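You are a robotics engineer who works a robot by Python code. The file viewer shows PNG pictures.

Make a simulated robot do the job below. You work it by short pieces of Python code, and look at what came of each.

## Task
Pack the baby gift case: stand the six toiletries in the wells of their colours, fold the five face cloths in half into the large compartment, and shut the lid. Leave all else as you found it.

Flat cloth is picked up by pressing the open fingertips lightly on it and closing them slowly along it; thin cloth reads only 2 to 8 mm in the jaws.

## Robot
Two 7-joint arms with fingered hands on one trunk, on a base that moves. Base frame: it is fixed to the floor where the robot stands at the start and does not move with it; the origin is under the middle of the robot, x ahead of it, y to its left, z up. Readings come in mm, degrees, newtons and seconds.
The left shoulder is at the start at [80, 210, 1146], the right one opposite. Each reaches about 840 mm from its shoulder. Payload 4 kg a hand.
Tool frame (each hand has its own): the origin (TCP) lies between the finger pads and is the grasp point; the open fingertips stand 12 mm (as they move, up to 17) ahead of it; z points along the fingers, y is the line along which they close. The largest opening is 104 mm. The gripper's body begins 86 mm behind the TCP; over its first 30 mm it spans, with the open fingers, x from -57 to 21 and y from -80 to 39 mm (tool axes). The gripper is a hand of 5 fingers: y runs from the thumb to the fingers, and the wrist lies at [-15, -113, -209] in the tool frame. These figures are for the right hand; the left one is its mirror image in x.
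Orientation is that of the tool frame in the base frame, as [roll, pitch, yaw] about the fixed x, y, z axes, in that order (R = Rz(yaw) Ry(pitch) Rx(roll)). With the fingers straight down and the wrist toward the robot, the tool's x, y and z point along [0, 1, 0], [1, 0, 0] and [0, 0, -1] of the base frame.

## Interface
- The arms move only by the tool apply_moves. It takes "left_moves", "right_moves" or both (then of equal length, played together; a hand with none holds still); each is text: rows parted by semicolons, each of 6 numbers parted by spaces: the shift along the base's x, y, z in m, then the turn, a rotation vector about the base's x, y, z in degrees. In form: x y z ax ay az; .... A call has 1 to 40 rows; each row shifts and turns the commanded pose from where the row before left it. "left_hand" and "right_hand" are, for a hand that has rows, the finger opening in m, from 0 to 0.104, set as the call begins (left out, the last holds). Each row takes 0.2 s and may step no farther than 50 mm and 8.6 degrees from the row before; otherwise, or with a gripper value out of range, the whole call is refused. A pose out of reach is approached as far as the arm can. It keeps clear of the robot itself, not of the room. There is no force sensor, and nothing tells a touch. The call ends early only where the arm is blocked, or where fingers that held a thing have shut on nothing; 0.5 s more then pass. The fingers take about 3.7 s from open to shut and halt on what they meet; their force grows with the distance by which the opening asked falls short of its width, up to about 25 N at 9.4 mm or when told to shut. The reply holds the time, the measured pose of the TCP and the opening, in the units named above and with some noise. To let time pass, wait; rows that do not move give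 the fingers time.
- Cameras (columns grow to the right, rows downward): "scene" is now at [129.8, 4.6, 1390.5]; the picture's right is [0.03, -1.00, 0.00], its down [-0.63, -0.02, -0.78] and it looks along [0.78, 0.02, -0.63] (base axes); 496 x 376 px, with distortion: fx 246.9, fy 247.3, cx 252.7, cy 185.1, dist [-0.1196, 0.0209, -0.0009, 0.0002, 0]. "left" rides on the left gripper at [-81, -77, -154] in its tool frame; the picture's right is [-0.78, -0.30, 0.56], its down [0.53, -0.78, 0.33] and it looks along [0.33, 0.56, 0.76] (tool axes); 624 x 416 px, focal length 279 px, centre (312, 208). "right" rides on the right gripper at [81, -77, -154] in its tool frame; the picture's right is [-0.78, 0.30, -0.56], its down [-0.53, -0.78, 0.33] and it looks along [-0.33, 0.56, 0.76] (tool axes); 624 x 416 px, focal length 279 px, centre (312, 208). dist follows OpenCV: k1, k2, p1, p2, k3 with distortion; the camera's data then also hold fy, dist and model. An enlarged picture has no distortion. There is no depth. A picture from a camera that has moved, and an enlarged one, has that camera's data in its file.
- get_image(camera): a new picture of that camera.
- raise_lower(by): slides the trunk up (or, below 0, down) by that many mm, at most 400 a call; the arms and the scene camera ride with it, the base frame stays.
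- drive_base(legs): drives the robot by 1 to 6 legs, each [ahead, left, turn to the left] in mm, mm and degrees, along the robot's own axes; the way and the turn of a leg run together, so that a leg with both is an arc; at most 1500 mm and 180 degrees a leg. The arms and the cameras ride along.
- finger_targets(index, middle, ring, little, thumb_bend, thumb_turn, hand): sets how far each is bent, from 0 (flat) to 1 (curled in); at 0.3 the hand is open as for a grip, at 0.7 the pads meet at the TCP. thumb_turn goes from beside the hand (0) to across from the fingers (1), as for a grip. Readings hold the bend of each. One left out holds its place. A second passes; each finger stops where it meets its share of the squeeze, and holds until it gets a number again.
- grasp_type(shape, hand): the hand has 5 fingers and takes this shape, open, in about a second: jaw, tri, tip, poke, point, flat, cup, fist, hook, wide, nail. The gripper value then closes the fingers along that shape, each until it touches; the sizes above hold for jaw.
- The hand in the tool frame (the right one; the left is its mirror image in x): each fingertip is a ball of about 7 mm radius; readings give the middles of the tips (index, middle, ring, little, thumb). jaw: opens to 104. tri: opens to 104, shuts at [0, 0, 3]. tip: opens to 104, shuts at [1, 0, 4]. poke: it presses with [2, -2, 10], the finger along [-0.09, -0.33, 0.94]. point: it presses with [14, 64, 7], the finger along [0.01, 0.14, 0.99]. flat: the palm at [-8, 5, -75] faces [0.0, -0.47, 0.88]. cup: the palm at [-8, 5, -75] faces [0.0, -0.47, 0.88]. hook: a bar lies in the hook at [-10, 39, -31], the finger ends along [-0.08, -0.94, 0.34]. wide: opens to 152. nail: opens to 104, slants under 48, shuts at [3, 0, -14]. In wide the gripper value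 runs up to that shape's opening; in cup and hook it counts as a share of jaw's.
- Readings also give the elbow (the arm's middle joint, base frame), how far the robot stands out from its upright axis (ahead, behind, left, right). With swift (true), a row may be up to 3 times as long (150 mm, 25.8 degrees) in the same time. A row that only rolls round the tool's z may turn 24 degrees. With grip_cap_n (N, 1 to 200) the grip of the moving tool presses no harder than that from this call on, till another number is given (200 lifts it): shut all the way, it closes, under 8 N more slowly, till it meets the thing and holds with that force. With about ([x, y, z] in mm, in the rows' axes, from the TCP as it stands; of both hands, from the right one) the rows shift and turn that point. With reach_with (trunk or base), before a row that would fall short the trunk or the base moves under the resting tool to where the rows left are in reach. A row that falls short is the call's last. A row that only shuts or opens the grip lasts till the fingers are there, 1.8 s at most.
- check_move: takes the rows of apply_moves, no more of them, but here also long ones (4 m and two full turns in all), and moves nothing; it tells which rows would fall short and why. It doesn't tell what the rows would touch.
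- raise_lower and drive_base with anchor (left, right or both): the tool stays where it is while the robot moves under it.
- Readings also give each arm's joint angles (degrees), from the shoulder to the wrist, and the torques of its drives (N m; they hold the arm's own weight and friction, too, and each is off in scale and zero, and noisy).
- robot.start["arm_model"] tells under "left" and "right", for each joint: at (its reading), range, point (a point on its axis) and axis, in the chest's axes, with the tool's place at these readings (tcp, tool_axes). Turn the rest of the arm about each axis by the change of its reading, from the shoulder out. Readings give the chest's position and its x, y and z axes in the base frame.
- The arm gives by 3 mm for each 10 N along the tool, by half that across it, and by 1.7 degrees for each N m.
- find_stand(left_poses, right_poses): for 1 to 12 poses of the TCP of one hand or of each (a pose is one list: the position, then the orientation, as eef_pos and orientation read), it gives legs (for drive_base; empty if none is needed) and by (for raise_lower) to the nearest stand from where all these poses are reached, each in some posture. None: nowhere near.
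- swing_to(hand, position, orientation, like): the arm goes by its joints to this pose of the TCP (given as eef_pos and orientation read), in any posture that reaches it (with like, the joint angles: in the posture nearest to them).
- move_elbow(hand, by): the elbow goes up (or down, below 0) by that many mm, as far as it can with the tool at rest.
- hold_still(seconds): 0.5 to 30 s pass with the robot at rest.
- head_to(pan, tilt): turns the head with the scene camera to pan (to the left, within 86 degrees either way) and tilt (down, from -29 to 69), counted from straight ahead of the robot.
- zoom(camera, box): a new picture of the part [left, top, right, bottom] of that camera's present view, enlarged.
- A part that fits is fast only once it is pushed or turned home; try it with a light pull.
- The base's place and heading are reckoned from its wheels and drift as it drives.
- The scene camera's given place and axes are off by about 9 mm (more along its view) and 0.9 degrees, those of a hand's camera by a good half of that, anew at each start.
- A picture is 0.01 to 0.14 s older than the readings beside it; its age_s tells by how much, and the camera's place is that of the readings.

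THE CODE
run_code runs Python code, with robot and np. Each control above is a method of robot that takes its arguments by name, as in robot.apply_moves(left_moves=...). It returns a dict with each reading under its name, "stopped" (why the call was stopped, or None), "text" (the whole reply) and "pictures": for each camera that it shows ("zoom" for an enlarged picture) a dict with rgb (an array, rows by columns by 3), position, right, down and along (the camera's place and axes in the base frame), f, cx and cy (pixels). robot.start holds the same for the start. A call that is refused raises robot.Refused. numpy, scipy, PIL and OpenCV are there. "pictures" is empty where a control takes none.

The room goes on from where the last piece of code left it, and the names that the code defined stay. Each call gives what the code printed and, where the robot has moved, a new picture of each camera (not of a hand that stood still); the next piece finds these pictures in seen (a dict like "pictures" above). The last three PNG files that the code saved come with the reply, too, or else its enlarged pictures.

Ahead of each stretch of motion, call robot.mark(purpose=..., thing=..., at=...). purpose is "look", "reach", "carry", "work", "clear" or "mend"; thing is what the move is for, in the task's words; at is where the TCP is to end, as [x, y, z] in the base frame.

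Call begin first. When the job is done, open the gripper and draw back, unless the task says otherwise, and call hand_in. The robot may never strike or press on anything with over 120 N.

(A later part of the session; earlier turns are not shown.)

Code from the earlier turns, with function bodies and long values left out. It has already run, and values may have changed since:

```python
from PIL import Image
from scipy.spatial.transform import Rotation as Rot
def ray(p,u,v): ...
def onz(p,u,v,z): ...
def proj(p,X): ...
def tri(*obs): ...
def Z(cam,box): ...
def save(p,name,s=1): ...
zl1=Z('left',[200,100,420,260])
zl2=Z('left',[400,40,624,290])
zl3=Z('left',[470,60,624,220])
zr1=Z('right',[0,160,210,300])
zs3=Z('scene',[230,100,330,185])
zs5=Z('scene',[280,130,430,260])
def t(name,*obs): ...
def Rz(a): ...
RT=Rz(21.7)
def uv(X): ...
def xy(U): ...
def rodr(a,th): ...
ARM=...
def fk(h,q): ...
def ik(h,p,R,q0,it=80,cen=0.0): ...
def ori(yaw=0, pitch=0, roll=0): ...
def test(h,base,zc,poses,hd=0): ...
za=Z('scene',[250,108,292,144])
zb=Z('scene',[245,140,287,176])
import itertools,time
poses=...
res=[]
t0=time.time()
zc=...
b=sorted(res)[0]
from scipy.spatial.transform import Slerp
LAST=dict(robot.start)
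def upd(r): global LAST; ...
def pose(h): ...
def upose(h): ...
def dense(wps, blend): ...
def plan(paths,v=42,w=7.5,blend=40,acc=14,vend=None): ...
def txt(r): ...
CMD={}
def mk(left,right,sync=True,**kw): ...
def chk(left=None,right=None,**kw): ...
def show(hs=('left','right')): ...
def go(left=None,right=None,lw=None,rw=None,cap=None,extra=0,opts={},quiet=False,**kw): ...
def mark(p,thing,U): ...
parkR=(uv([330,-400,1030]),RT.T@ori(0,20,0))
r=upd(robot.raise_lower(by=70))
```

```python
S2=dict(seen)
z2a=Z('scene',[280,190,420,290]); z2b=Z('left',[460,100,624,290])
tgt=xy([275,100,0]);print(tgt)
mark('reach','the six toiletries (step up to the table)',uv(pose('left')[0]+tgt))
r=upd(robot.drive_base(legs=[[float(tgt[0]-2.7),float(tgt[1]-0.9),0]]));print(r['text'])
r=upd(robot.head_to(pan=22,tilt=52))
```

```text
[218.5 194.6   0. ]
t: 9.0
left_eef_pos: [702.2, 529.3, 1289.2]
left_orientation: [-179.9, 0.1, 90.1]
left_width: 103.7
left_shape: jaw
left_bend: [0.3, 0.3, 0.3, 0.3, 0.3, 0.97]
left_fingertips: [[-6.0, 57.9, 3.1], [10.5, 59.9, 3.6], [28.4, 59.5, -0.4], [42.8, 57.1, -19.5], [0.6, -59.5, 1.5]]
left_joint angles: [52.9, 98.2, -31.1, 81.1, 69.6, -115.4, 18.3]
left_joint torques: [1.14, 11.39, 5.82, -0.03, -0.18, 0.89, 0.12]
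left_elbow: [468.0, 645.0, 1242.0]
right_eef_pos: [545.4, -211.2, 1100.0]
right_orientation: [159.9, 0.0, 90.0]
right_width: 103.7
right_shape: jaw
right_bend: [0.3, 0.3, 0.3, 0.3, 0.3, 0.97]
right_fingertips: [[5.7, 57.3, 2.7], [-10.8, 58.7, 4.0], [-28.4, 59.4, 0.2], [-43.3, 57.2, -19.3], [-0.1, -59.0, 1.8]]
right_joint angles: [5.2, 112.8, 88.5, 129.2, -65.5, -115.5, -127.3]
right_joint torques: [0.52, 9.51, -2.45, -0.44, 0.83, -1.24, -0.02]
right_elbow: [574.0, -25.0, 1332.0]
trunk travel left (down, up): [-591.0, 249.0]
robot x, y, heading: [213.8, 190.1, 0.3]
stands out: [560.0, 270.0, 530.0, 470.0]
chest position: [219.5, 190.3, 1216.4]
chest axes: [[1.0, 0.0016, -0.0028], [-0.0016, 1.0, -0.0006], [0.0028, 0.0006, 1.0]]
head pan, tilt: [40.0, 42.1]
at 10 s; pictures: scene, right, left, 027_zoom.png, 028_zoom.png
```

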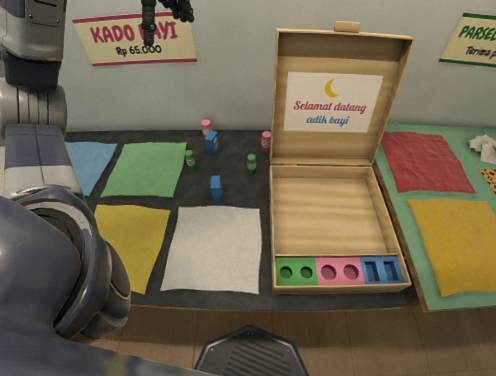

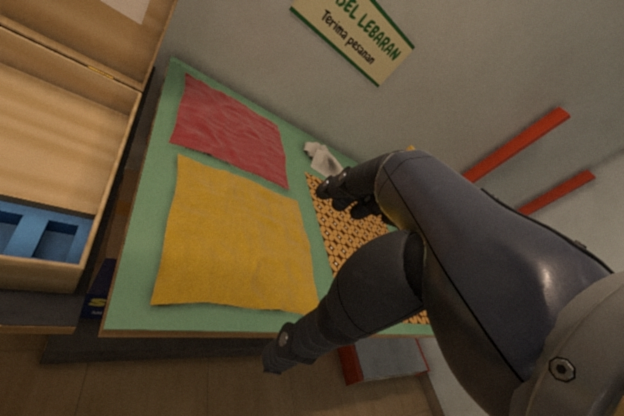

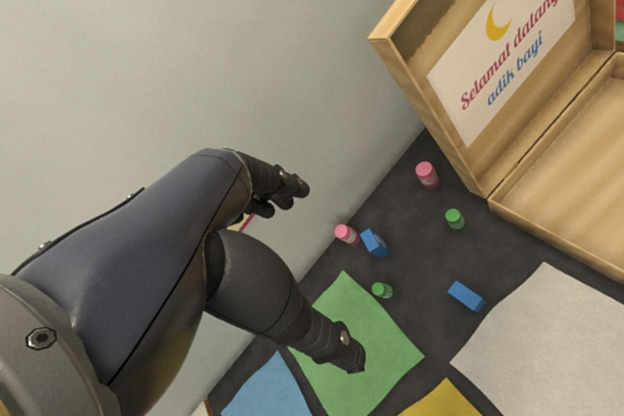

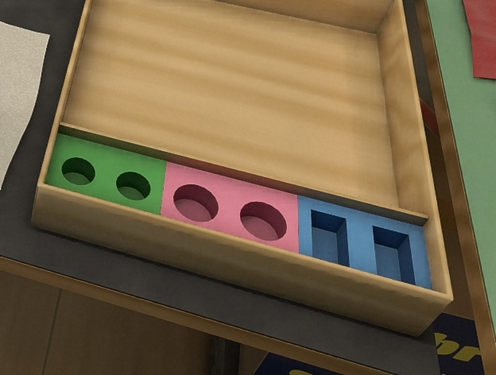

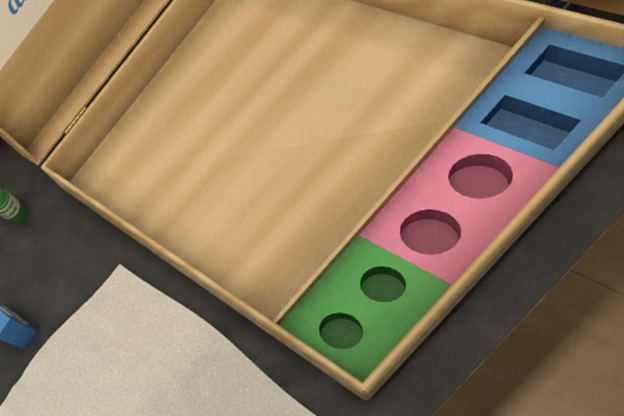

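```python
S3=dict(seen)
z3a=Z('scene',[268,235,348,295]); z3b=Z('scene',[335,235,415,295]); z3c=Z('scene',[175,112,295,212])
save(z3a,'a.png',2);save(z3b,'b.png',2);save(z3c,'c.png',2)
z3d=Z('left',[410,150,530,230]); z3e=Z('left',[320,215,440,305]); z3f=Z('left',[435,250,555,330]); z3g=Z('right',[0,170,150,290])
```

```text
at 10 s; pictures: a.png, b.png, c.png
```

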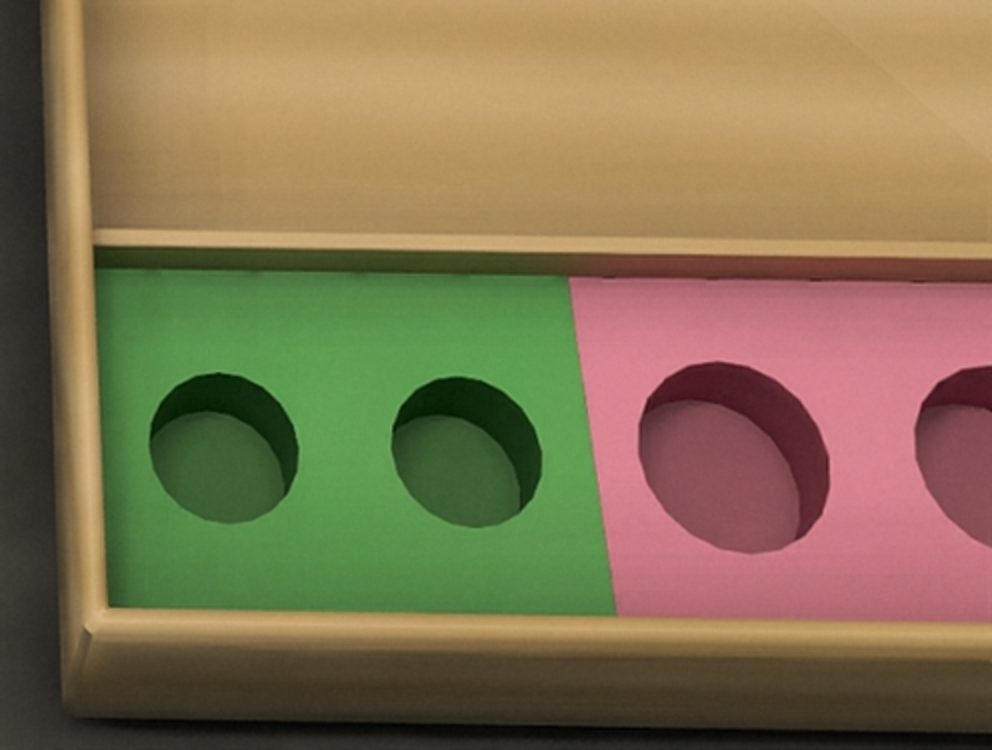

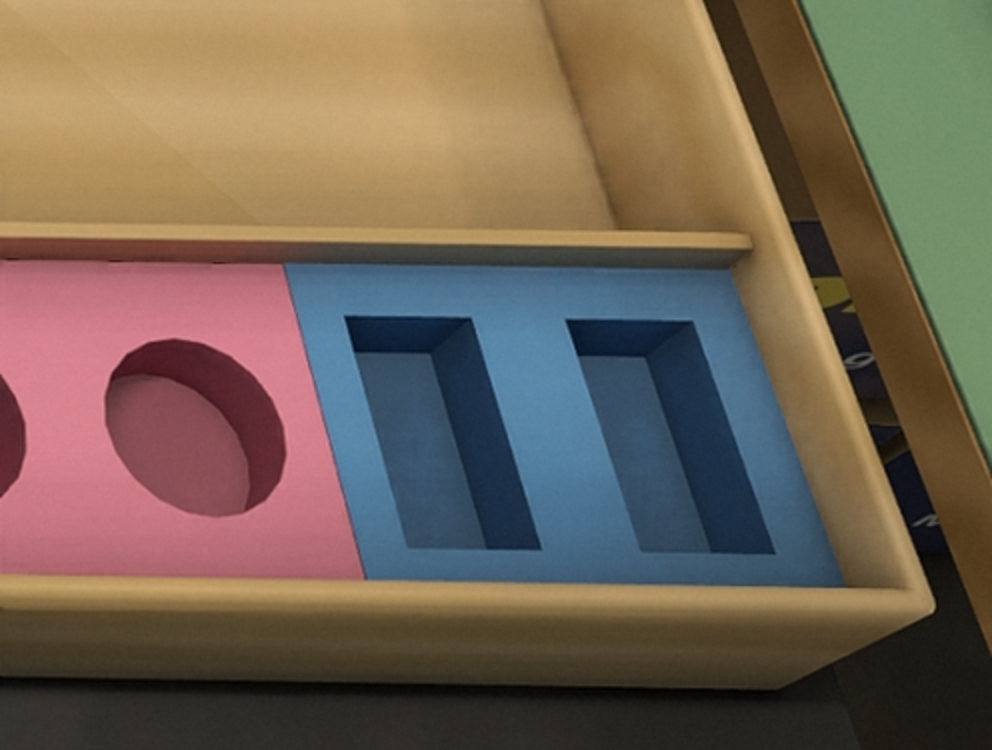

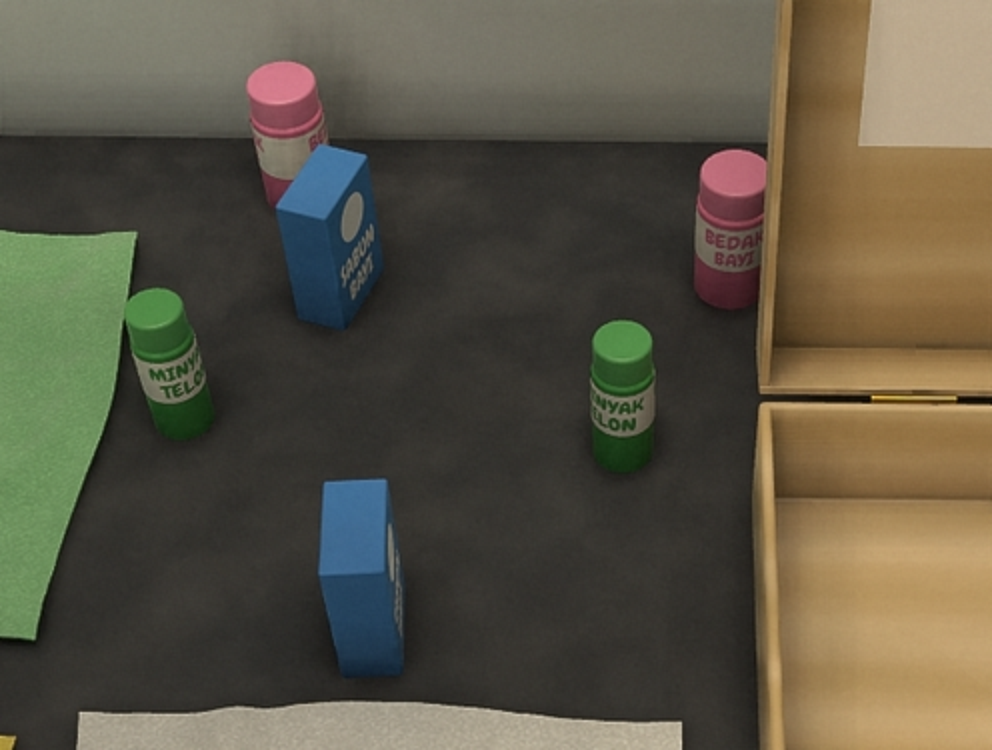

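```python
save(z3d,'a.png',1.5);save(z3e,'b.png',1.5);save(z3f,'c.png',1.5)
```

```text
at 10 s; pictures: a.png, b.png, c.png
```

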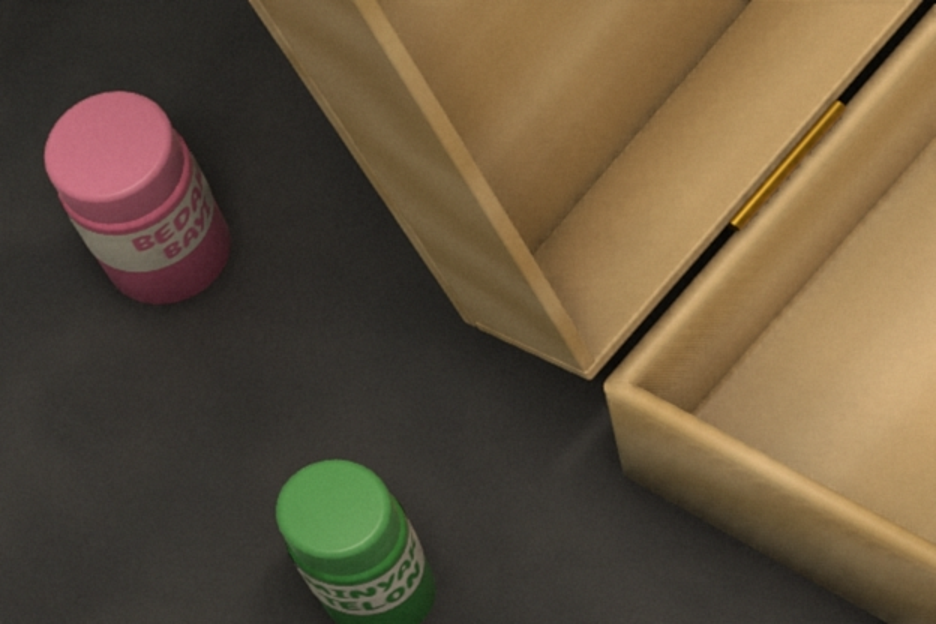

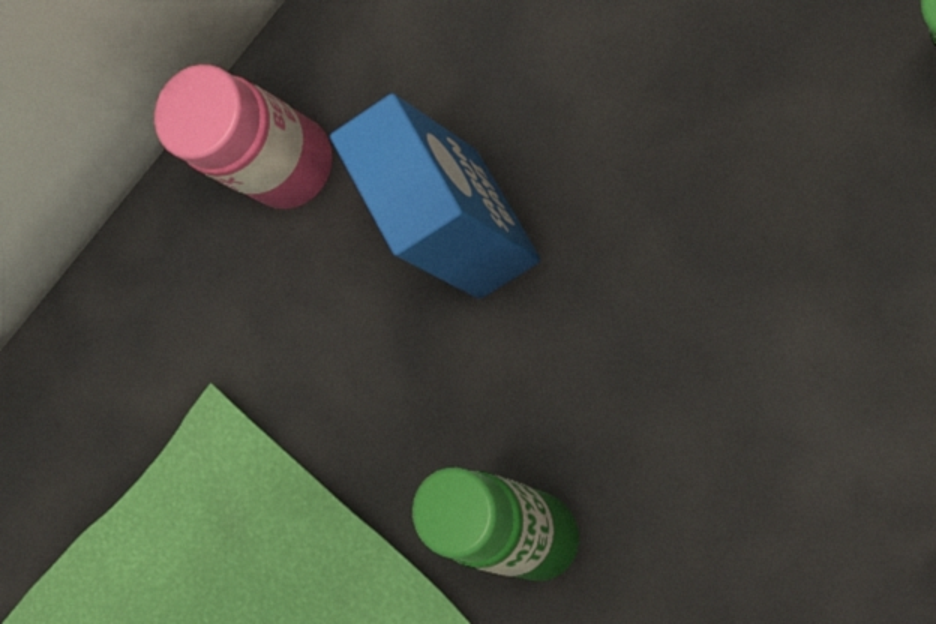

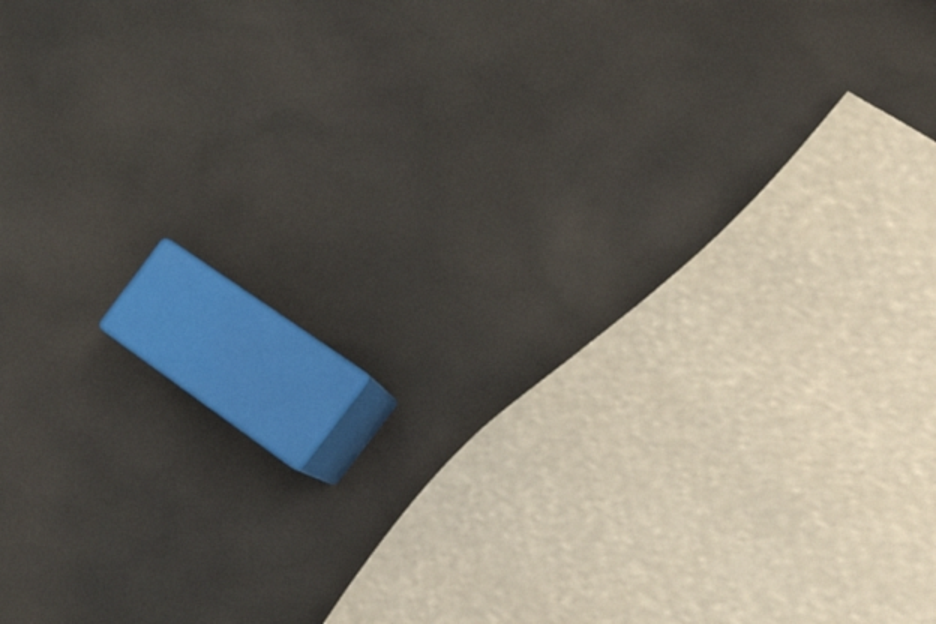

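```python
OBS=[]
def ob(cam,p,s,stand,**pts):
    for n,(u,v) in pts.items(): OBS.append((n,cam,p,u/s,v/s,stand))
ob('scene',z3a,2,1,wG1=(224,448),wG2=(467,452),wP1=(734,457))
ob('scene',z3b,2,1,wP2=(195,428),w1FL=(344,316),w1FR=(472,318),w1NR=(542,550),w1NL=(408,547),w2FL=(566,319),w2FR=(694,321),w2NR=(777,554),w2NL=(641,552))
ob('scene',z3c,2,1,P2=(282,82),P1=(734,171),G1=(623,340),G2=(154,309),B2FL=(322,145),B2FR=(367,155),B2NR=(325,220),B2NL=(277,209),B1FL=(324,482),B1FR=(387,479),B1NR=(384,573),B1NL=(319,576),gFR=(138,232),gNR=(35,641),wFL=(79,712),wFR=(682,722),hingeL=(871,398),hingeR=(957,399))
ob('left',z3d,1.5,1,P1=(109,145),G1=(334,509),hingeL=(735,226),hingeR=(841,103))
ob('left',z3e,1.5,1,P2=(197,112),G2=(453,513),B2FL=(331,135),B2FR=(393,93),B2NR=(463,212),B2NL=(395,256),gFR=(211,383))
ob('left',z3f,1.5,1,B1FL=(99,326),B1FR=(164,237),B1NR=(370,375),B1NL=(301,471),wFR=(848,91))
ob('left',zl3,1,0,wP1=(404,341),wP2=(471,266),w1FL=(470,196),w1FR=(504,159),w1NR=(607,188),w1NL=(573,229),w2FL=(529,128),w2FR=(562,91))
ob('right',zr1,1,0,wP1=(68,225),wP2=(230,246),w1FL=(344,210),w1FR=(408,219),w1NR=(385,316),w1NL=(317,308),w2FL=(452,227),w2FR=(509,234),w2NR=(492,324),w2NL=(432,319))
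ob('left',zl2,1,0,wG1=(406,336),wG2=(442,297),wFR=(224,287))
ob('left',z2b,1,0,wG1=(341,330),wG2=(383,284),wP1=(430,232),wP2=(480,176),w1FL=(480,122),w1FR=(503,95),w1NR=(581,120),w1NL=(557,149),w2FL=(525,70),w2FR=(547,44),wFR=(120,264))
ob('left',zl1,1,0,G1=(341,202),G2=(200,362),P1=(309,111))
ob('left',zc,1,0,B1FL=(202,214),B1FR=(246,152),B1NR=(340,230),B1NL=(293,295))
ob('scene',zs3,1.5,0,G1=(500,287),G2=(178,216),P2=(300,113),wFR=(483,548),wFL=(60,455),gNR=(43,411))
ob('scene',zb,1.5,0,B1FL=(346,132),B1FR=(451,148),B1NR=(411,263),B1NL=(301,247))
ob('scene',za,1.5,0,B2FL=(391,214),B2FR=(465,241),B2NR=(369,308),B2NL=(294,283),P2=(350,128))
ob('scene',zs5,1.5,0,wG1=(154,394),wG2=(229,413),wP1=(313,435))
from scipy.optimize import least_squares
CAL={c:np.zeros(6) for c in('scene','left','right')}
def corr(p,c):
    M=np.array([p['right'],p['down'],p['along']]).T
    U_,_,V_=np.linalg.svd(M);M=U_@V_
    M2=M@Rot.from_rotvec(np.radians(c[3:])).as_matrix()
    q=dict(p);q.update(position=np.array(p['position'])+M@c[:3],right=M2[:,0],down=M2[:,1],along=M2[:,2]);return q
PT={}
def BA(cur=1,verbose=True):
    names=sorted({o[0] for o in OBS if sum(x[0]==o[0] for x in OBS)>1});cams=['scene','left','right']
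    stands=sorted({o[5] for o in OBS}-{cur})
    ob_=[o for o in OBS if o[0] in names]
    pk=lambda o:(o[1],tuple(np.round(o[2]['position']/2).tolist()))
    views=sorted({pk(o) for o in ob_})
    X0=np.array([tri(*[(o[2],o[3],o[4]) for o in ob_ if o[0]==n])[0] for n in names])
    grp={}
    for o in ob_: grp.setdefault(id(o[2]),[]).append(o)
    def un(x):
        a=18;b=a+3*len(stands);c=b+6*len(views)
        return x[:a].reshape(3,6),x[a:b].reshape(-1,3),x[b:c].reshape(-1,6),x[c:].reshape(-1,3)
    def f(x):
        C,Sd,V,X=un(x);r=[]
        for g in grp.values():
            o=g[0];p=corr(o[2],C[cams.index(o[1])]+V[views.index(pk(o))]);P=X[[names.index(k[0]) for k in g]]
            if o[5]!=cur:
                s=Sd[stands.index(o[5])];P=P@Rz(s[2]).T+[s[0],s[1],0]
            d=np.linalg.norm(P-p['position'],axis=1)[:,None]
            r.append(((proj(p,P)-np.array([[k[3],k[4]] for k in g]))*d/p['f']/0.5).ravel())
        r+= [C[0]/[6,6,9,.7,.7,.7],C[1]/[3.5,3.5,5,.4,.4,.4],C[2]/[3.5,3.5,5,.4,.4,.4],(Sd/[15,15,1]).ravel(),(V/[.6,.6,.6,.06,.06,.06]).ravel()]
        for grpn in FLAT:
            ii=[names.index(n) for n in grpn if n in names]
            if len(ii)>1:r.append((X[ii,2]-X[ii,2].mean())/0.3)
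        return np.concatenate(r)
    s=least_squares(f,np.r_[np.zeros(18+3*len(stands)+6*len(views)),X0.ravel()],loss='soft_l1')
    C,Sd,V,X=un(s.x);sd=np.sqrt(np.diag(np.linalg.inv(s.jac.T@s.jac)));sC,_,_,sX=un(sd)
    for i,c in enumerate(cams):CAL[c]=C[i];print(c,np.round(C[i],2).tolist(),'+-',np.round(sC[i],2).tolist())
    print('stands',Sd.round(2).tolist(),'rms',np.sqrt(np.mean(s.fun**2)),'max',np.abs(s.fun).max())
    for n,x,e in zip(names,X,sX):
        PT[n]=uv(x)
        if verbose:print(n,uv(x),e)
FLAT=[['wG1','wG2','wP1','wP2','w1FL','w1FR','w1NR','w1NL','w2FL','w2FR','w2NR','w2NL'],['B1FL','B1FR','B1NR','B1NL','B2FL','B2FR','B2NR','B2NL'],['G1','G2'],['P1','P2']]
BA()
chk(left=[((810,200,985),ori(-85,0,25))])
```

```text
Traceback (most recent call last):
  File "code14", line 62, in <module>
    BA()
    ~~^^
  File "code14", line 34, in BA
    views=sorted({pk(o) for o in ob_})
                  ~~^^^
  File "code14", line 33, in <lambda>
    pk=lambda o:(o[1],tuple(np.round(o[2]['position']/2).tolist()))
                                     ~~~~^^^^^^^^^^^^
TypeError: 'int' object is not subscriptable
at 10 s; pictures: none, as the robot has not moved
```

```python
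OBS=[o for o in OBS if isinstance(o[2],dict)]
BA()
chk(left=[((810,200,985),ori(-85,0,25))])
```

```text
scene [4.1, 0.08, -6.35, -0.07, -0.07, 0.21] +- [3.25, 3.24, 3.38, 0.13, 0.23, 0.23]
left [0.3, 0.79, -0.38, -0.02, -0.18, 0.35] +- [2.88, 2.89, 3.37, 0.23, 0.2, 0.25]
right [-0.84, -0.72, 0.12, 0.16, 0.14, -0.03] +- [3.12, 2.96, 3.59, 0.36, 0.36, 0.27]
stands [[-2.83, -1.16, 0.03]] rms 0.7664719866122436 max 4.767848066884377
B1FL [849.5 209.7 883.6] [3.4 3.6 6.2]
B1FR [851.3 184.7 883.5] [3.4 3.5 6.2]
B1NL [802.5 206.5 883.5] [3.2 3.5 6.1]
B1NR [804.6 181.4 883.4] [3.2 3.4 6.2]
B2FL [1057.   234.1  883.6] [4.7 4.4 6.2]
B2FR [1049.2  211.2  883.5] [4.6 4.3 6.2]
B2NL [1012.5  249.6  883.5] [4.3 4.4 6.2]
B2NR [1004.6  226.2  883.6] [4.3 4.2 6.2]
G1 [928.   90.7 884.3] [4.  3.4 6.2]
G2 [947.1 294.4 884.2] [3.9 4.5 6.2]
P1 [1036.5   38.8  885. ] [5.  3.6 6.3]
P2 [1101.6  258.2  884.9] [5.  4.8 6.3]
gFR [1067.8  336.6  818.4] [4.8 5.2 7. ]
gNR [817.7 336.8 817.2] [3.5 4.6 6.9]
hingeL [902.  -14.6 877.1] [4.1 3.2 6.4]
hingeR [902.1 -50.8 876.5] [4.2 3.3 6.4]
w1FL [ 596.5 -195.5  854.1] [3.2 3.8 6.3]
w1FR [ 596.2 -223.5  854. ] [3.3 4.  6.3]
w1NL [ 545.9 -195.5  854.1] [3.2 3.9 6.3]
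w1NR [ 546.3 -223.2  853.9] [3.2 4.1 6.3]
w2FL [ 596.1 -245.4  854.1] [3.3 4.2 6.3]
w2FR [ 596.2 -272.7  854. ] [3.4 4.4 6.3]
w2NL [ 546.  -244.5  854. ] [3.3 4.2 6.3]
w2NR [ 545.9 -272.9  854. ] [3.3 4.4 6.3]
wFL [783.4 312.2 815.7] [3.4 4.3 6.9]
wFR [780.9  65.6 813.5] [3.3 3.1 6.8]
wG1 [573.7   4.1 854. ] [2.9 3.  6.3]
wG2 [572.9 -45.1 854. ] [2.9 3.1 6.3]
wP1 [572.1 -99.4 854. ] [3.  3.3 6.3]
wP2 [ 571.5 -155.7  854. ] [3.1 3.6 6.3]
12 rows: every row is in reach
left fingertips at the last pose, as now bent (base frame): [[700.0, 431.0, 981.0], [714.0, 437.0, 987.0], [727.0, 442.0, 998.0], [731.0, 448.0, 1021.0], [652.0, 538.0, 984.0]]
at 10 s; pictures: scene
```

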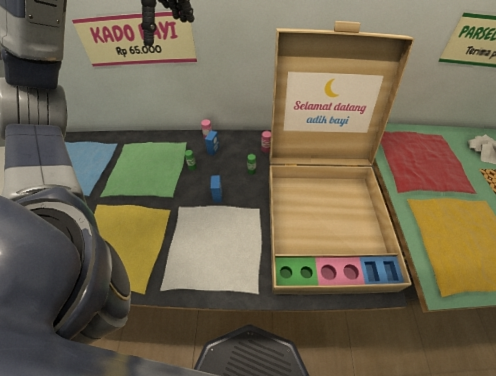

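```python
mark('reach','blue soap box (near one)',(827,195,873))
r=upd(robot.grasp_type(shape='tri',hand='left'));print(r['left_fingertips'],r['left_bend'])
go(left=[((805,196,965),ori(-86,0,25))],lw=55)
print(LAST['left_fingertips'],LAST['left_bend'])
```

```text
[[-9.0, 58.3, 3.9], [9.5, 58.9, 3.7], [24.8, -7.0, -49.9], [37.3, -7.9, -54.8], [0.6, -59.5, 1.5]] [0.31, 0.3, 0.92, 0.92, 0.3, 0.97]
left uvz [804.3 196.6 965.2] z [0.42, 0.03, -0.91] y [0.07, -1.0, -0.0] w 54.3 q [81.0, 45.0, -68.0, 112.0, 67.0, -80.0, -60.0] elb [ 512.  451. 1000.]
[[-9.4, 34.7, 4.1], [8.7, 35.3, 3.1], [24.8, -7.4, -55.1], [36.7, -8.2, -61.7], [0.0, -34.8, 2.7]] [0.49, 0.49, 0.95, 0.96, 0.5, 1.0]
at 15 s; pictures: scene, left
```

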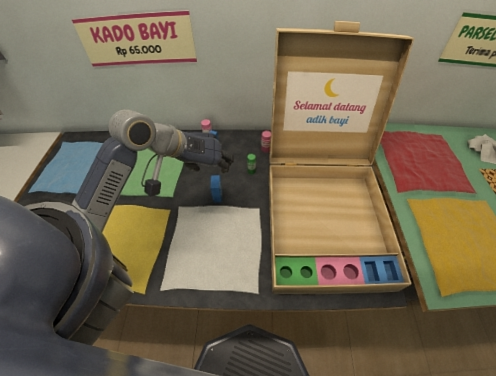

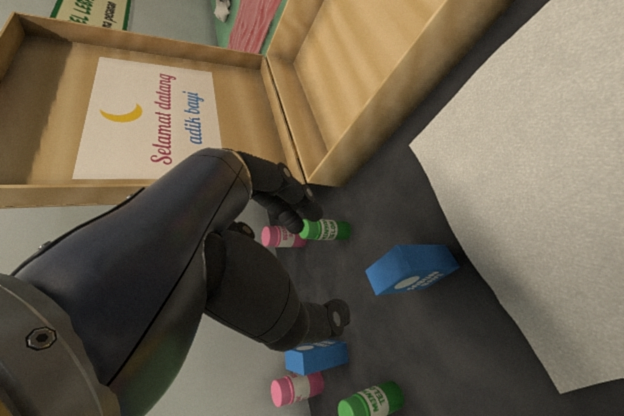

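```python
S4=dict(seen)
z4a=Z('left',[340,200,490,300]); z4b=Z('left',[250,310,410,416]); z4c=Z('left',[240,120,430,250])
save(z4a,'a.png',1.5);save(z4b,'b.png',1.5);save(z4c,'c.png',1.5)
for z in(z4a,z4b,z4c):
    p=corr(z,CAL['left'])
    print({n:(proj(p,xy(X))[0]*1.5).round(0).tolist() for n,X in PT.items() if 0<proj(p,xy(X))[0][0]<624 and 0<proj(p,xy(X))[0][1]<416})
```

```text
{'B1FL': [170.0, 566.0], 'B1FR': [104.0, 414.0], 'B1NL': [382.0, 407.0], 'B1NR': [295.0, 247.0]}
{'B2FL': [181.0, 323.0], 'B2FR': [174.0, 210.0], 'B2NL': [282.0, 362.0], 'B2NR': [272.0, 234.0], 'G2': [514.0, 587.0], 'P2': [122.0, 470.0]}
{'B1NR': [719.0, 574.0], 'G1': [289.0, 508.0], 'P1': [113.0, 546.0], 'hingeL': [265.0, 171.0], 'hingeR': [241.0, 90.0], 'wFR': [790.0, 107.0]}
at 15 s; pictures: a.png, b.png, c.png
```

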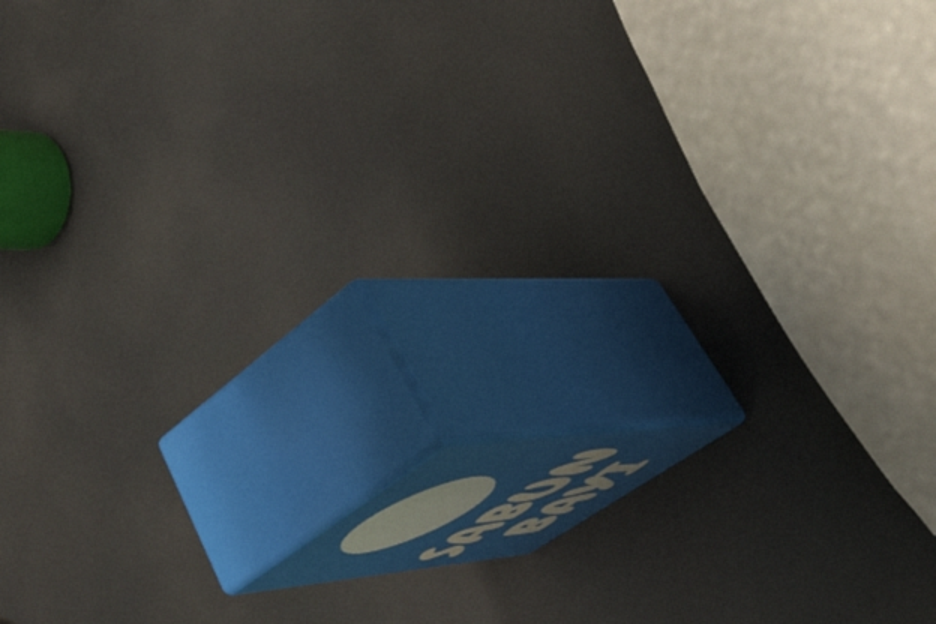

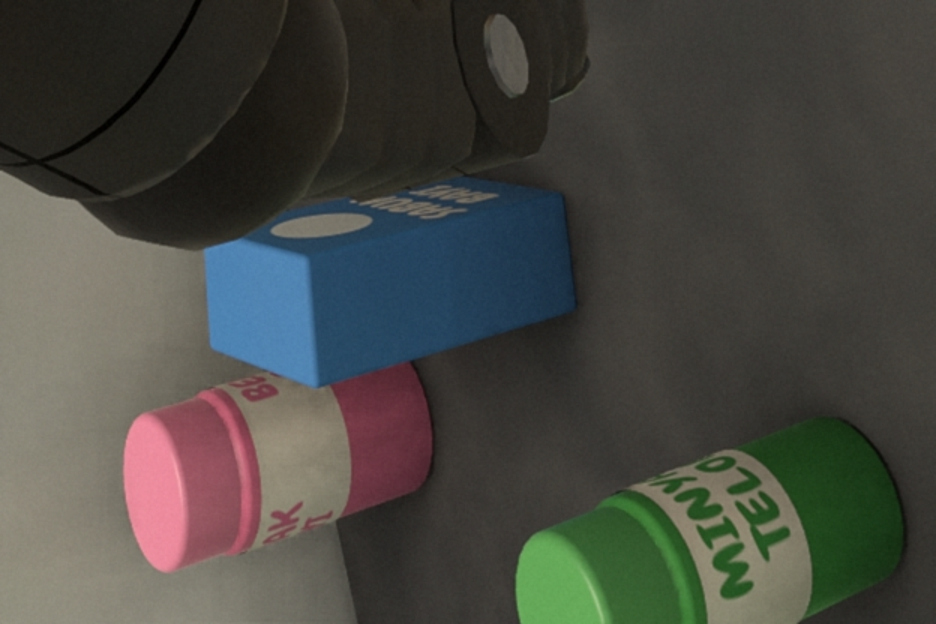

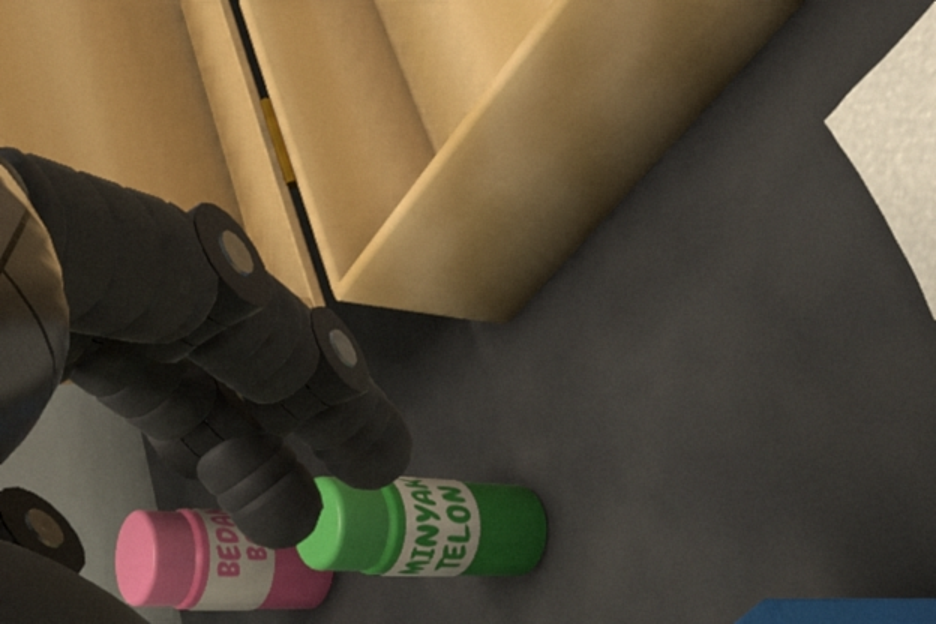

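```python
ob('left',z4a,1.5,1,B1FL=(227,598),B1FR=(158,442),B1NR=(353,279),B1NL=(438,437),B1bNL=(747,417),B1bNR=(657,279))
ob('left',z4b,1.5,1,B2FL=(210,348),B2NL=(317,387),B2NR=(310,252),P2=(156,491),B2bNL=(577,308),B2bNR=(563,192))
ob('left',z4c,1.5,1,P1=(137,557),hingeL=(289,182),hingeR=(266,98),wFR=(824,122))
ob('left',S4['left'],1,1,wFL=(559,393))
ob('left',z3f,1.5,1,B1bNL=(333,486),B1bNR=(396,403))
ob('left',z3e,1.5,1,B2bNL=(479,299),B2bNR=(540,260))
ob('scene',z3c,2,1,B1bNL=(341,674),B1bNR=(403,673),B2bNL=(298,318),B2bNR=(343,328))
FLAT.append(['B1bNL','B1bNR','B2bNL','B2bNR'])
BA()
```

```text
scene [2.18, 0.89, -5.78, -0.13, -0.13, 0.13] +- [2.5, 2.41, 3.21, 0.11, 0.18, 0.21]
left [-2.96, 1.66, 2.85, -0.14, -0.15, 0.31] +- [2.18, 1.48, 2.98, 0.19, 0.13, 0.18]
right [-1.79, -1.4, 2.33, 0.3, 0.13, -0.02] +- [2.95, 3.02, 3.62, 0.37, 0.33, 0.25]
stands [[-1.04, 0.85, 0.02]] rms 0.8033221019796987 max 4.744018184436398
B1FL [853.4 213.8 876.2] [1.8 1.4 3.5]
B1FR [855.2 188.4 876.1] [1.8 1.4 3.5]
B1NL [805.9 210.2 876.3] [1.7 1.4 3.5]
B1NR [808.1 185.  876.1] [1.7 1.4 3.5]
B1bNL [806.3 210.9 804.5] [1.8 1.5 3.7]
B1bNR [808.  185.7 804.4] [1.8 1.5 3.7]
B2FL [1063.1  238.9  876.3] [2.2 1.7 3.5]
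B2FR [1055.   215.5  876.2] [2.1 1.7 3.5]
B2NL [1018.2  254.4  876.1] [2.1 1.6 3.5]
B2NR [1009.8  230.4  876.2] [2.1 1.6 3.5]
B2bNL [1018.3  254.6  804.4] [2.2 1.6 3.7]
B2bNR [1010.6  230.9  804.5] [2.2 1.6 3.7]
G1 [932.9  93.5 876.9] [1.9 1.6 3.5]
G2 [951.8 299.4 876.8] [2.1 1.5 3.5]
P1 [1043.1   41.1  876.8] [2.2 1.9 3.5]
P2 [1108.8  263.5  876.7] [2.4 1.7 3.5]
gFR [1074.1  342.4  809.7] [2.6 2.  4. ]
gNR [820.7 342.  809.2] [2.3 2.1 4. ]
hingeL [906.6 -12.9 870. ] [1.9 1.9 3.5]
hingeR [906.8 -49.7 868.8] [1.9 2.  3.6]
w1FL [ 598.1 -196.3  847.1] [2.2 2.3 3.4]
w1FR [ 597.9 -224.5  847. ] [2.3 2.4 3.4]
w1NL [ 547.  -196.3  847.1] [2.2 2.4 3.4]
w1NR [ 547.5 -224.3  846.9] [2.3 2.5 3.4]
w2FL [ 597.7 -246.7  847.2] [2.3 2.5 3.4]
w2FR [ 597.9 -274.2  847. ] [2.4 2.6 3.4]
w2NL [ 547.2 -245.8  847. ] [2.4 2.5 3.4]
w2NR [ 547.1 -274.5  847.1] [2.4 2.6 3.4]
wFL [786.5 316.6 807.7] [2.  1.6 3.8]
wFR [784.2  67.8 805.6] [1.7 1.7 3.6]
wG1 [574.8   5.4 847.1] [1.8 1.9 3.4]
wG2 [574.  -44.4 847.1] [1.9 2.  3.4]
wP1 [573.3 -99.2 847.1] [2.  2.1 3.4]
wP2 [ 572.8 -156.1  847.1] [2.1 2.2 3.4]
at 15 s; pictures: none, as the robot has not moved
```

```python
from PIL import ImageDraw
def tips(h):
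    p,R=pose(h);return p+np.array(LAST[h+'_fingertips'])@R.T
def overlay(z,cam,name,balls=(),pts=(),lines=(),s=1.5,r=7,cal=True):
    p=corr(z,CAL[cam]) if cal else z
    im=Image.fromarray(z['rgb']).resize((int(z['rgb'].shape[1]*s),int(z['rgb'].shape[0]*s)),Image.BICUBIC);d=ImageDraw.Draw(im)
    for B in balls:
        a=B-p['position'];a/=np.linalg.norm(a);e1=np.cross(a,[0,0,1.]);e1/=np.linalg.norm(e1);e2=np.cross(a,e1)
        for q in proj(p,[B+r*(np.cos(t)*e1+np.sin(t)*e2) for t in np.linspace(0,6.28,40)])*s: d.ellipse([q[0]-1,q[1]-1,q[0]+1,q[1]+1],fill=(255,0,0))
        q=proj(p,B)[0]*s;d.ellipse([q[0]-2,q[1]-2,q[0]+2,q[1]+2],fill=(255,255,0))
    for X in pts:
        q=proj(p,X)[0]*s;d.ellipse([q[0]-2,q[1]-2,q[0]+2,q[1]+2],fill=(255,0,0))
    for L in lines:
        d.line([tuple(q) for q in proj(p,L)*s],fill=(255,0,0))
    im.save(name)
def bright(z,g=0.6):
    q=dict(z);q['rgb']=(255*(z['rgb']/255.)**g).astype(np.uint8);return q
z4d=Z('left',[260,170,360,245]); z4e=Z('left',[280,280,380,355]); z4f=Z('scene',[190,135,250,185])
tp=tips('left')
overlay(bright(z4d),'left','a.png',balls=tp[[0,1]]);overlay(bright(z4e),'left','b.png',balls=tp[[4]]);overlay(bright(z4f),'scene','c.png',balls=tp[[0,1,4]],s=2)
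```

```text
at 15 s; pictures: a.png, b.png, c.png
```

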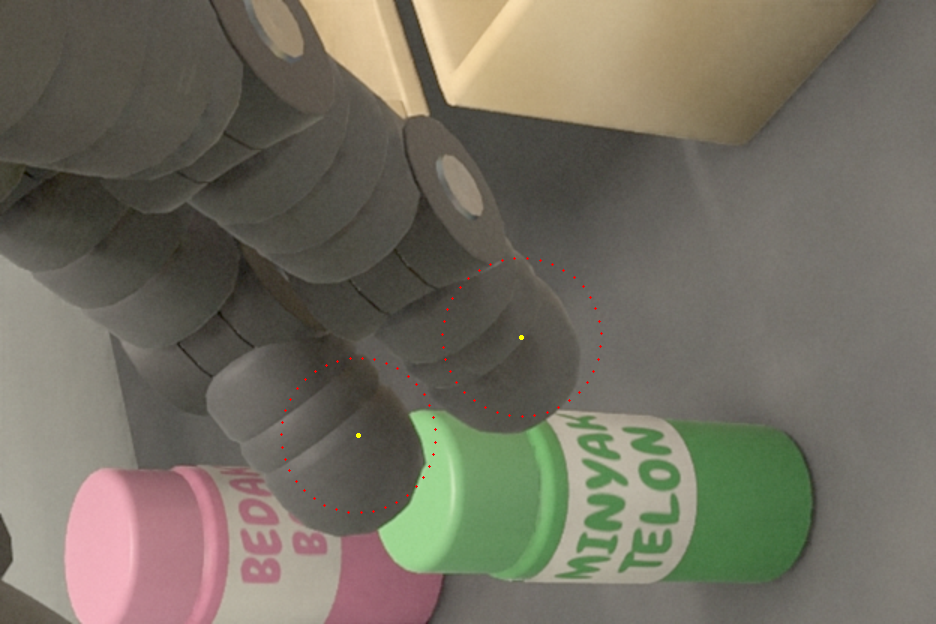

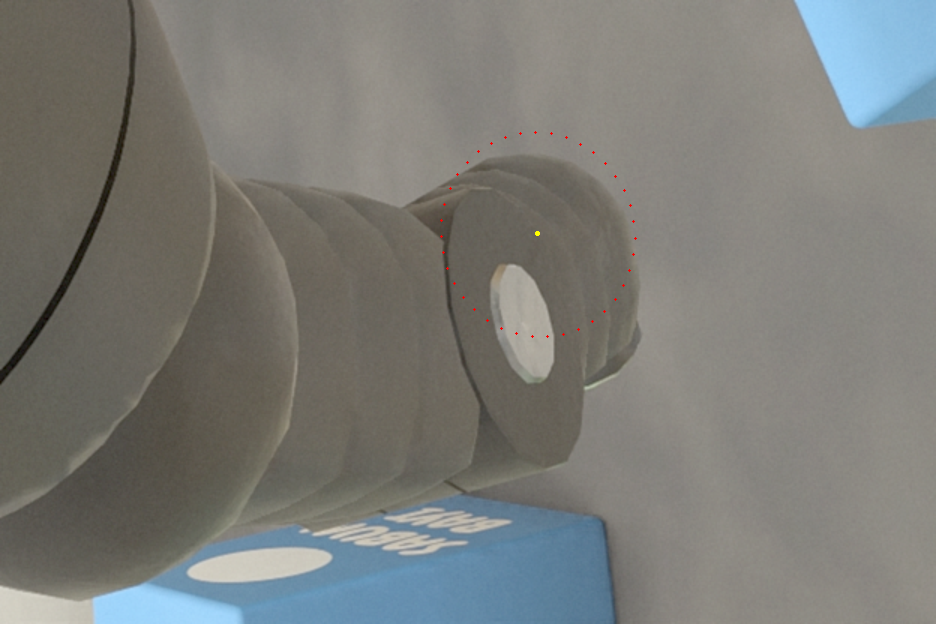

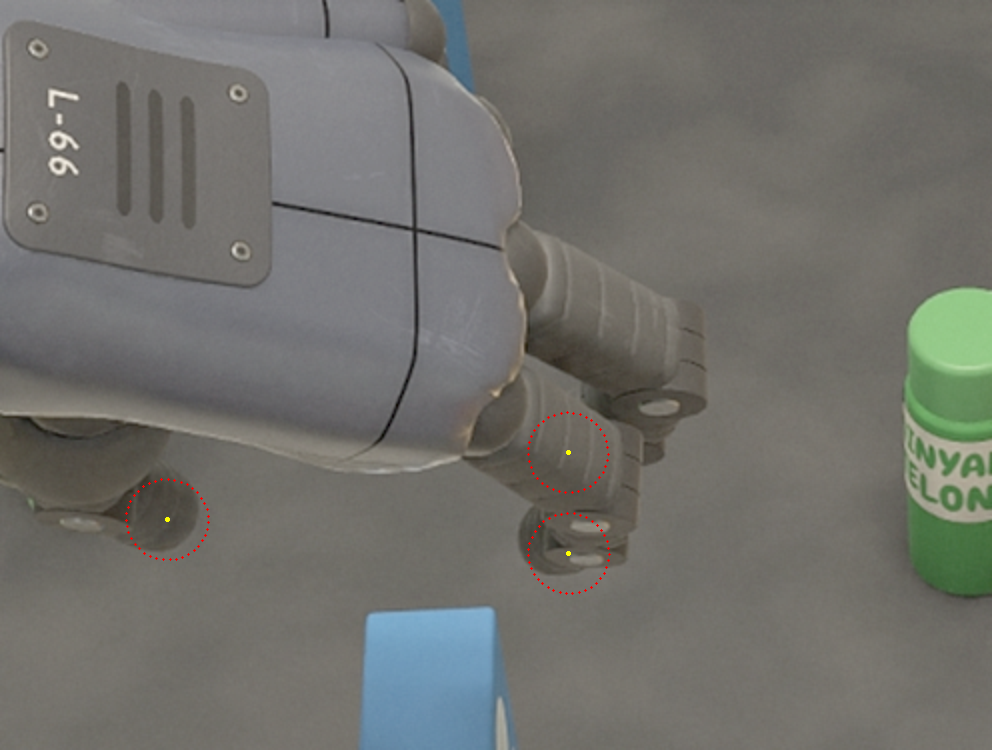

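```python
FIX=[]
def fix(cam,p,s,X,u,v,sig=1.0):FIX.append((cam,p,np.array(X),u/s,v/s,sig))
fix('left',z4d,1.5,tp[0],501,353);fix('left',z4d,1.5,tp[1],346,456);fix('left',z4e,1.5,tp[4],538,255)
fix('scene',z4f,2,tp[4],157,511);fix('scene',z4f,2,tp[0],559,534)
def BA(cur=1,verbose=True):
    names=sorted({o[0] for o in OBS if sum(x[0]==o[0] for x in OBS)>1});cams=['scene','left','right']
    stands=sorted({o[5] for o in OBS}-{cur})
    ob_=[o for o in OBS if o[0] in names]
    views=[]
    def vi(o):
        for i,(c,p,a) in enumerate(views):
            if c==o[1] and np.linalg.norm(p-o[2]['position'])<2 and np.linalg.norm(a-o[2]['along'])<0.01:return i
        views.append((o[1],o[2]['position'],o[2]['along']));return len(views)-1
    X0=np.array([tri(*[(o[2],o[3],o[4]) for o in ob_ if o[0]==n])[0] for n in names])
    grp={}
    for o in ob_: grp.setdefault(id(o[2]),[]).append(o)
    G=[(g,vi(g[0]),[names.index(k[0]) for k in g],np.array([[k[3],k[4]] for k in g])) for g in grp.values()]
    def un(x):
        a=18;b=a+3*len(stands);c=b+6*len(views)
        return x[:a].reshape(3,6),x[a:b].reshape(-1,3),x[b:c].reshape(-1,6),x[c:].reshape(-1,3)
    def f(x):
        C,Sd,V,X=un(x);r=[]
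        for g,v,ii,px in G:
            o=g[0];p=corr(o[2],C[cams.index(o[1])]+V[v]);P=X[ii]
            if o[5]!=cur:
                s=Sd[stands.index(o[5])];P=P@Rz(s[2]).T+[s[0],s[1],0]
            d=np.linalg.norm(P-p['position'],axis=1)[:,None]
            r.append(((proj(p,P)-px)*d/p['f']/0.5).ravel())
        for c,p,P,u,v,sg in FIX:
            p=corr(p,C[cams.index(c)]);r.append((proj(p,P)[0]-[u,v])*np.linalg.norm(P-p['position'])/p['f']/sg)
        r+= [C[0]/[6,6,9,.7,.7,.7],C[1]/[3.5,3.5,5,.4,.4,.4],C[2]/[3.5,3.5,5,.4,.4,.4],(Sd/[15,15,1]).ravel(),(V/[.6,.6,.6,.06,.06,.06]).ravel()]
        for grpn in FLAT:
            ii=[names.index(n) for n in grpn if n in names]
            if len(ii)>1:r.append((X[ii,2]-X[ii,2].mean())/0.3)
        return np.concatenate(r)
    s=least_squares(f,np.r_[np.zeros(18+3*len(stands)+6*len(views)),X0.ravel()],loss='soft_l1',f_scale=2)
    C,Sd,V,X=un(s.x);sd=np.sqrt(np.diag(np.linalg.inv(s.jac.T@s.jac)));sC,_,_,sX=un(sd)
    for i,c in enumerate(cams):CAL[c]=C[i];print(c,np.round(C[i],2).tolist(),'+-',np.round(sC[i],2).tolist())
    print('stands',Sd.round(2).tolist(),'rms',np.sqrt(np.mean(s.fun**2)),'max',np.abs(s.fun).max())
    for n,x,e in zip(names,X,sX):
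        PT[n]=uv(x)
        if verbose:print(n,uv(x),e)
BA()
```

```text
scene [3.56, 2.46, -5.08, -0.16, -0.11, 0.17] +- [1.89, 1.31, 2.06, 0.1, 0.16, 0.18]
left [-1.88, 0.52, 4.36, -0.14, -0.08, 0.35] +- [0.67, 0.86, 1.5, 0.16, 0.1, 0.16]
right [-1.68, -1.16, 3.81, 0.25, 0.24, -0.05] +- [2.56, 2.69, 2.41, 0.3, 0.31, 0.23]
stands [[-0.04, 0.99, 0.02]] rms 0.7911561692306178 max 4.58305179621507
B1FL [853.4 212.4 873.9] [1.2 0.7 1.4]
B1FR [855.3 187.  873.8] [1.2 0.7 1.4]
B1NL [805.9 208.8 874. ] [1.2 0.7 1.4]
B1NR [808.1 183.6 873.8] [1.1 0.7 1.4]
B1bNL [806.2 209.5 802.2] [1.2 0.8 1.6]
B1bNR [807.9 184.3 802.1] [1.2 0.8 1.6]
B2FL [1063.4  237.4  874. ] [1.6 1.  1.4]
B2FR [1055.2  213.9  873.9] [1.6 1.  1.4]
B2NL [1018.4  252.9  873.8] [1.5 0.9 1.4]
B2NR [1010.   228.8  873.9] [1.5 0.9 1.4]
B2bNL [1018.4  253.1  802.1] [1.6 0.9 1.6]
B2bNR [1010.7  229.5  802.2] [1.6 0.9 1.6]
G1 [933.   91.9 874.5] [1.3 0.9 1.5]
G2 [952.1 298.  874.3] [1.4 0.9 1.5]
P1 [1043.1   39.4  874.4] [1.6 1.2 1.5]
P2 [1109.1  261.9  874.4] [1.8 1.1 1.5]
gFR [1074.2  340.9  807.4] [2.  1.4 2.3]
gNR [820.7 340.7 807. ] [1.8 1.8 2.5]
hingeL [906.6 -14.7 867.5] [1.3 1.  1.5]
hingeR [906.7 -51.6 866.3] [1.4 1.1 1.5]
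w1FL [ 597.5 -198.1  844.8] [1.8 1.5 1.8]
w1FR [ 597.3 -226.3  844.6] [1.9 1.6 1.8]
w1NL [ 546.2 -198.1  844.8] [1.9 1.6 1.8]
w1NR [ 546.7 -226.2  844.5] [1.9 1.7 1.8]
w2FL [ 597.1 -248.6  844.9] [1.9 1.7 1.8]
w2FR [ 597.3 -276.2  844.7] [2.  1.8 1.8]
w2NL [ 546.5 -247.7  844.6] [2.  1.8 1.8]
w2NR [ 546.4 -276.4  844.7] [2.1 1.9 1.8]
wFL [786.5 315.5 805.3] [1.4 1.1 2. ]
wFR [784.   66.3 803.2] [1.2 0.9 1.6]
wG1 [574.3   3.9 844.7] [1.4 1.2 1.7]
wG2 [573.5 -46.  844.7] [1.5 1.3 1.7]
wP1 [ 572.7 -100.9  844.7] [1.6 1.4 1.7]
wP2 [ 572.2 -157.8  844.7] [1.7 1.5 1.8]
at 15 s; pictures: none, as the robot has not moved
```

```python
def C(p,cam): return corr(p,CAL[cam])
def vline(p,cam,u,v,U):
    o,d=ray(C(p,cam),u,v);X=xy(U);t=((X-o)[:2]@d[:2])/(d[:2]@d[:2]);return uv(o+t*d)
print('well bottom',vline(z3b,'scene',432/2,352/2,PT['w1FR']),vline(z3b,'scene',647/2,357/2,PT['w2FR']))
print('rim FL',uv(tri((C(z3d,'left'),606/1.5,385/1.5),(C(z4c,'left'),335/1.5,301/1.5),(C(z3c,'scene'),758/2,403/2))[0]))
for n,(p,u,v) in dict(NLin=(z3a,106,607),NRin=(z3b,908,587),NRout=(z3b,935,610),divR=(z3b,750,238),divL=(z3a,93,231)).items(): print(n,uv(onz(C(p,'scene'),u/2,v/2,867)))
cB1=np.mean([PT['B1'+k] for k in('FL','FR','NL','NR')],0);print(cB1)
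RB1=ori(-85.8,0,25)
gB1=np.array([cB1[0]-1.5,cB1[1],866.0])
go(left=[(gB1+[-8,0,35],RB1),(gB1,RB1)],v=30,acc=10,lw=48)
z5=Z('left',[240,170,440,370]);overlay(bright(z5),'left','a.png',balls=tips('left')[[0,1,4]],pts=[xy(PT['B1'+k]) for k in('FL','FR','NL','NR','bNL','bNR')])
```

```text
well bottom [ 597.  -226.5  822.3] [ 596.4 -276.7  821.4]
rim FL [906.5  32.3 864.8]
NLin [536.2  31.7 867. ]
NRin [ 533.4 -287.5  867. ]
NRout [ 528.9 -291.2  867. ]
divR [ 607.3 -282.6  867. ]
divL [611.1  30.5 867. ]
[830.7 197.9 873.9]
left uvz [828.6 197.5 865.6] z [0.42, 0.03, -0.91] y [0.07, -1.0, -0.0] w 47.7 q [84.0, 35.0, -77.0, 99.0, 61.0, -69.0, -74.0] elb [482. 422. 969.]
at 16 s; pictures: scene, left, a.png
```

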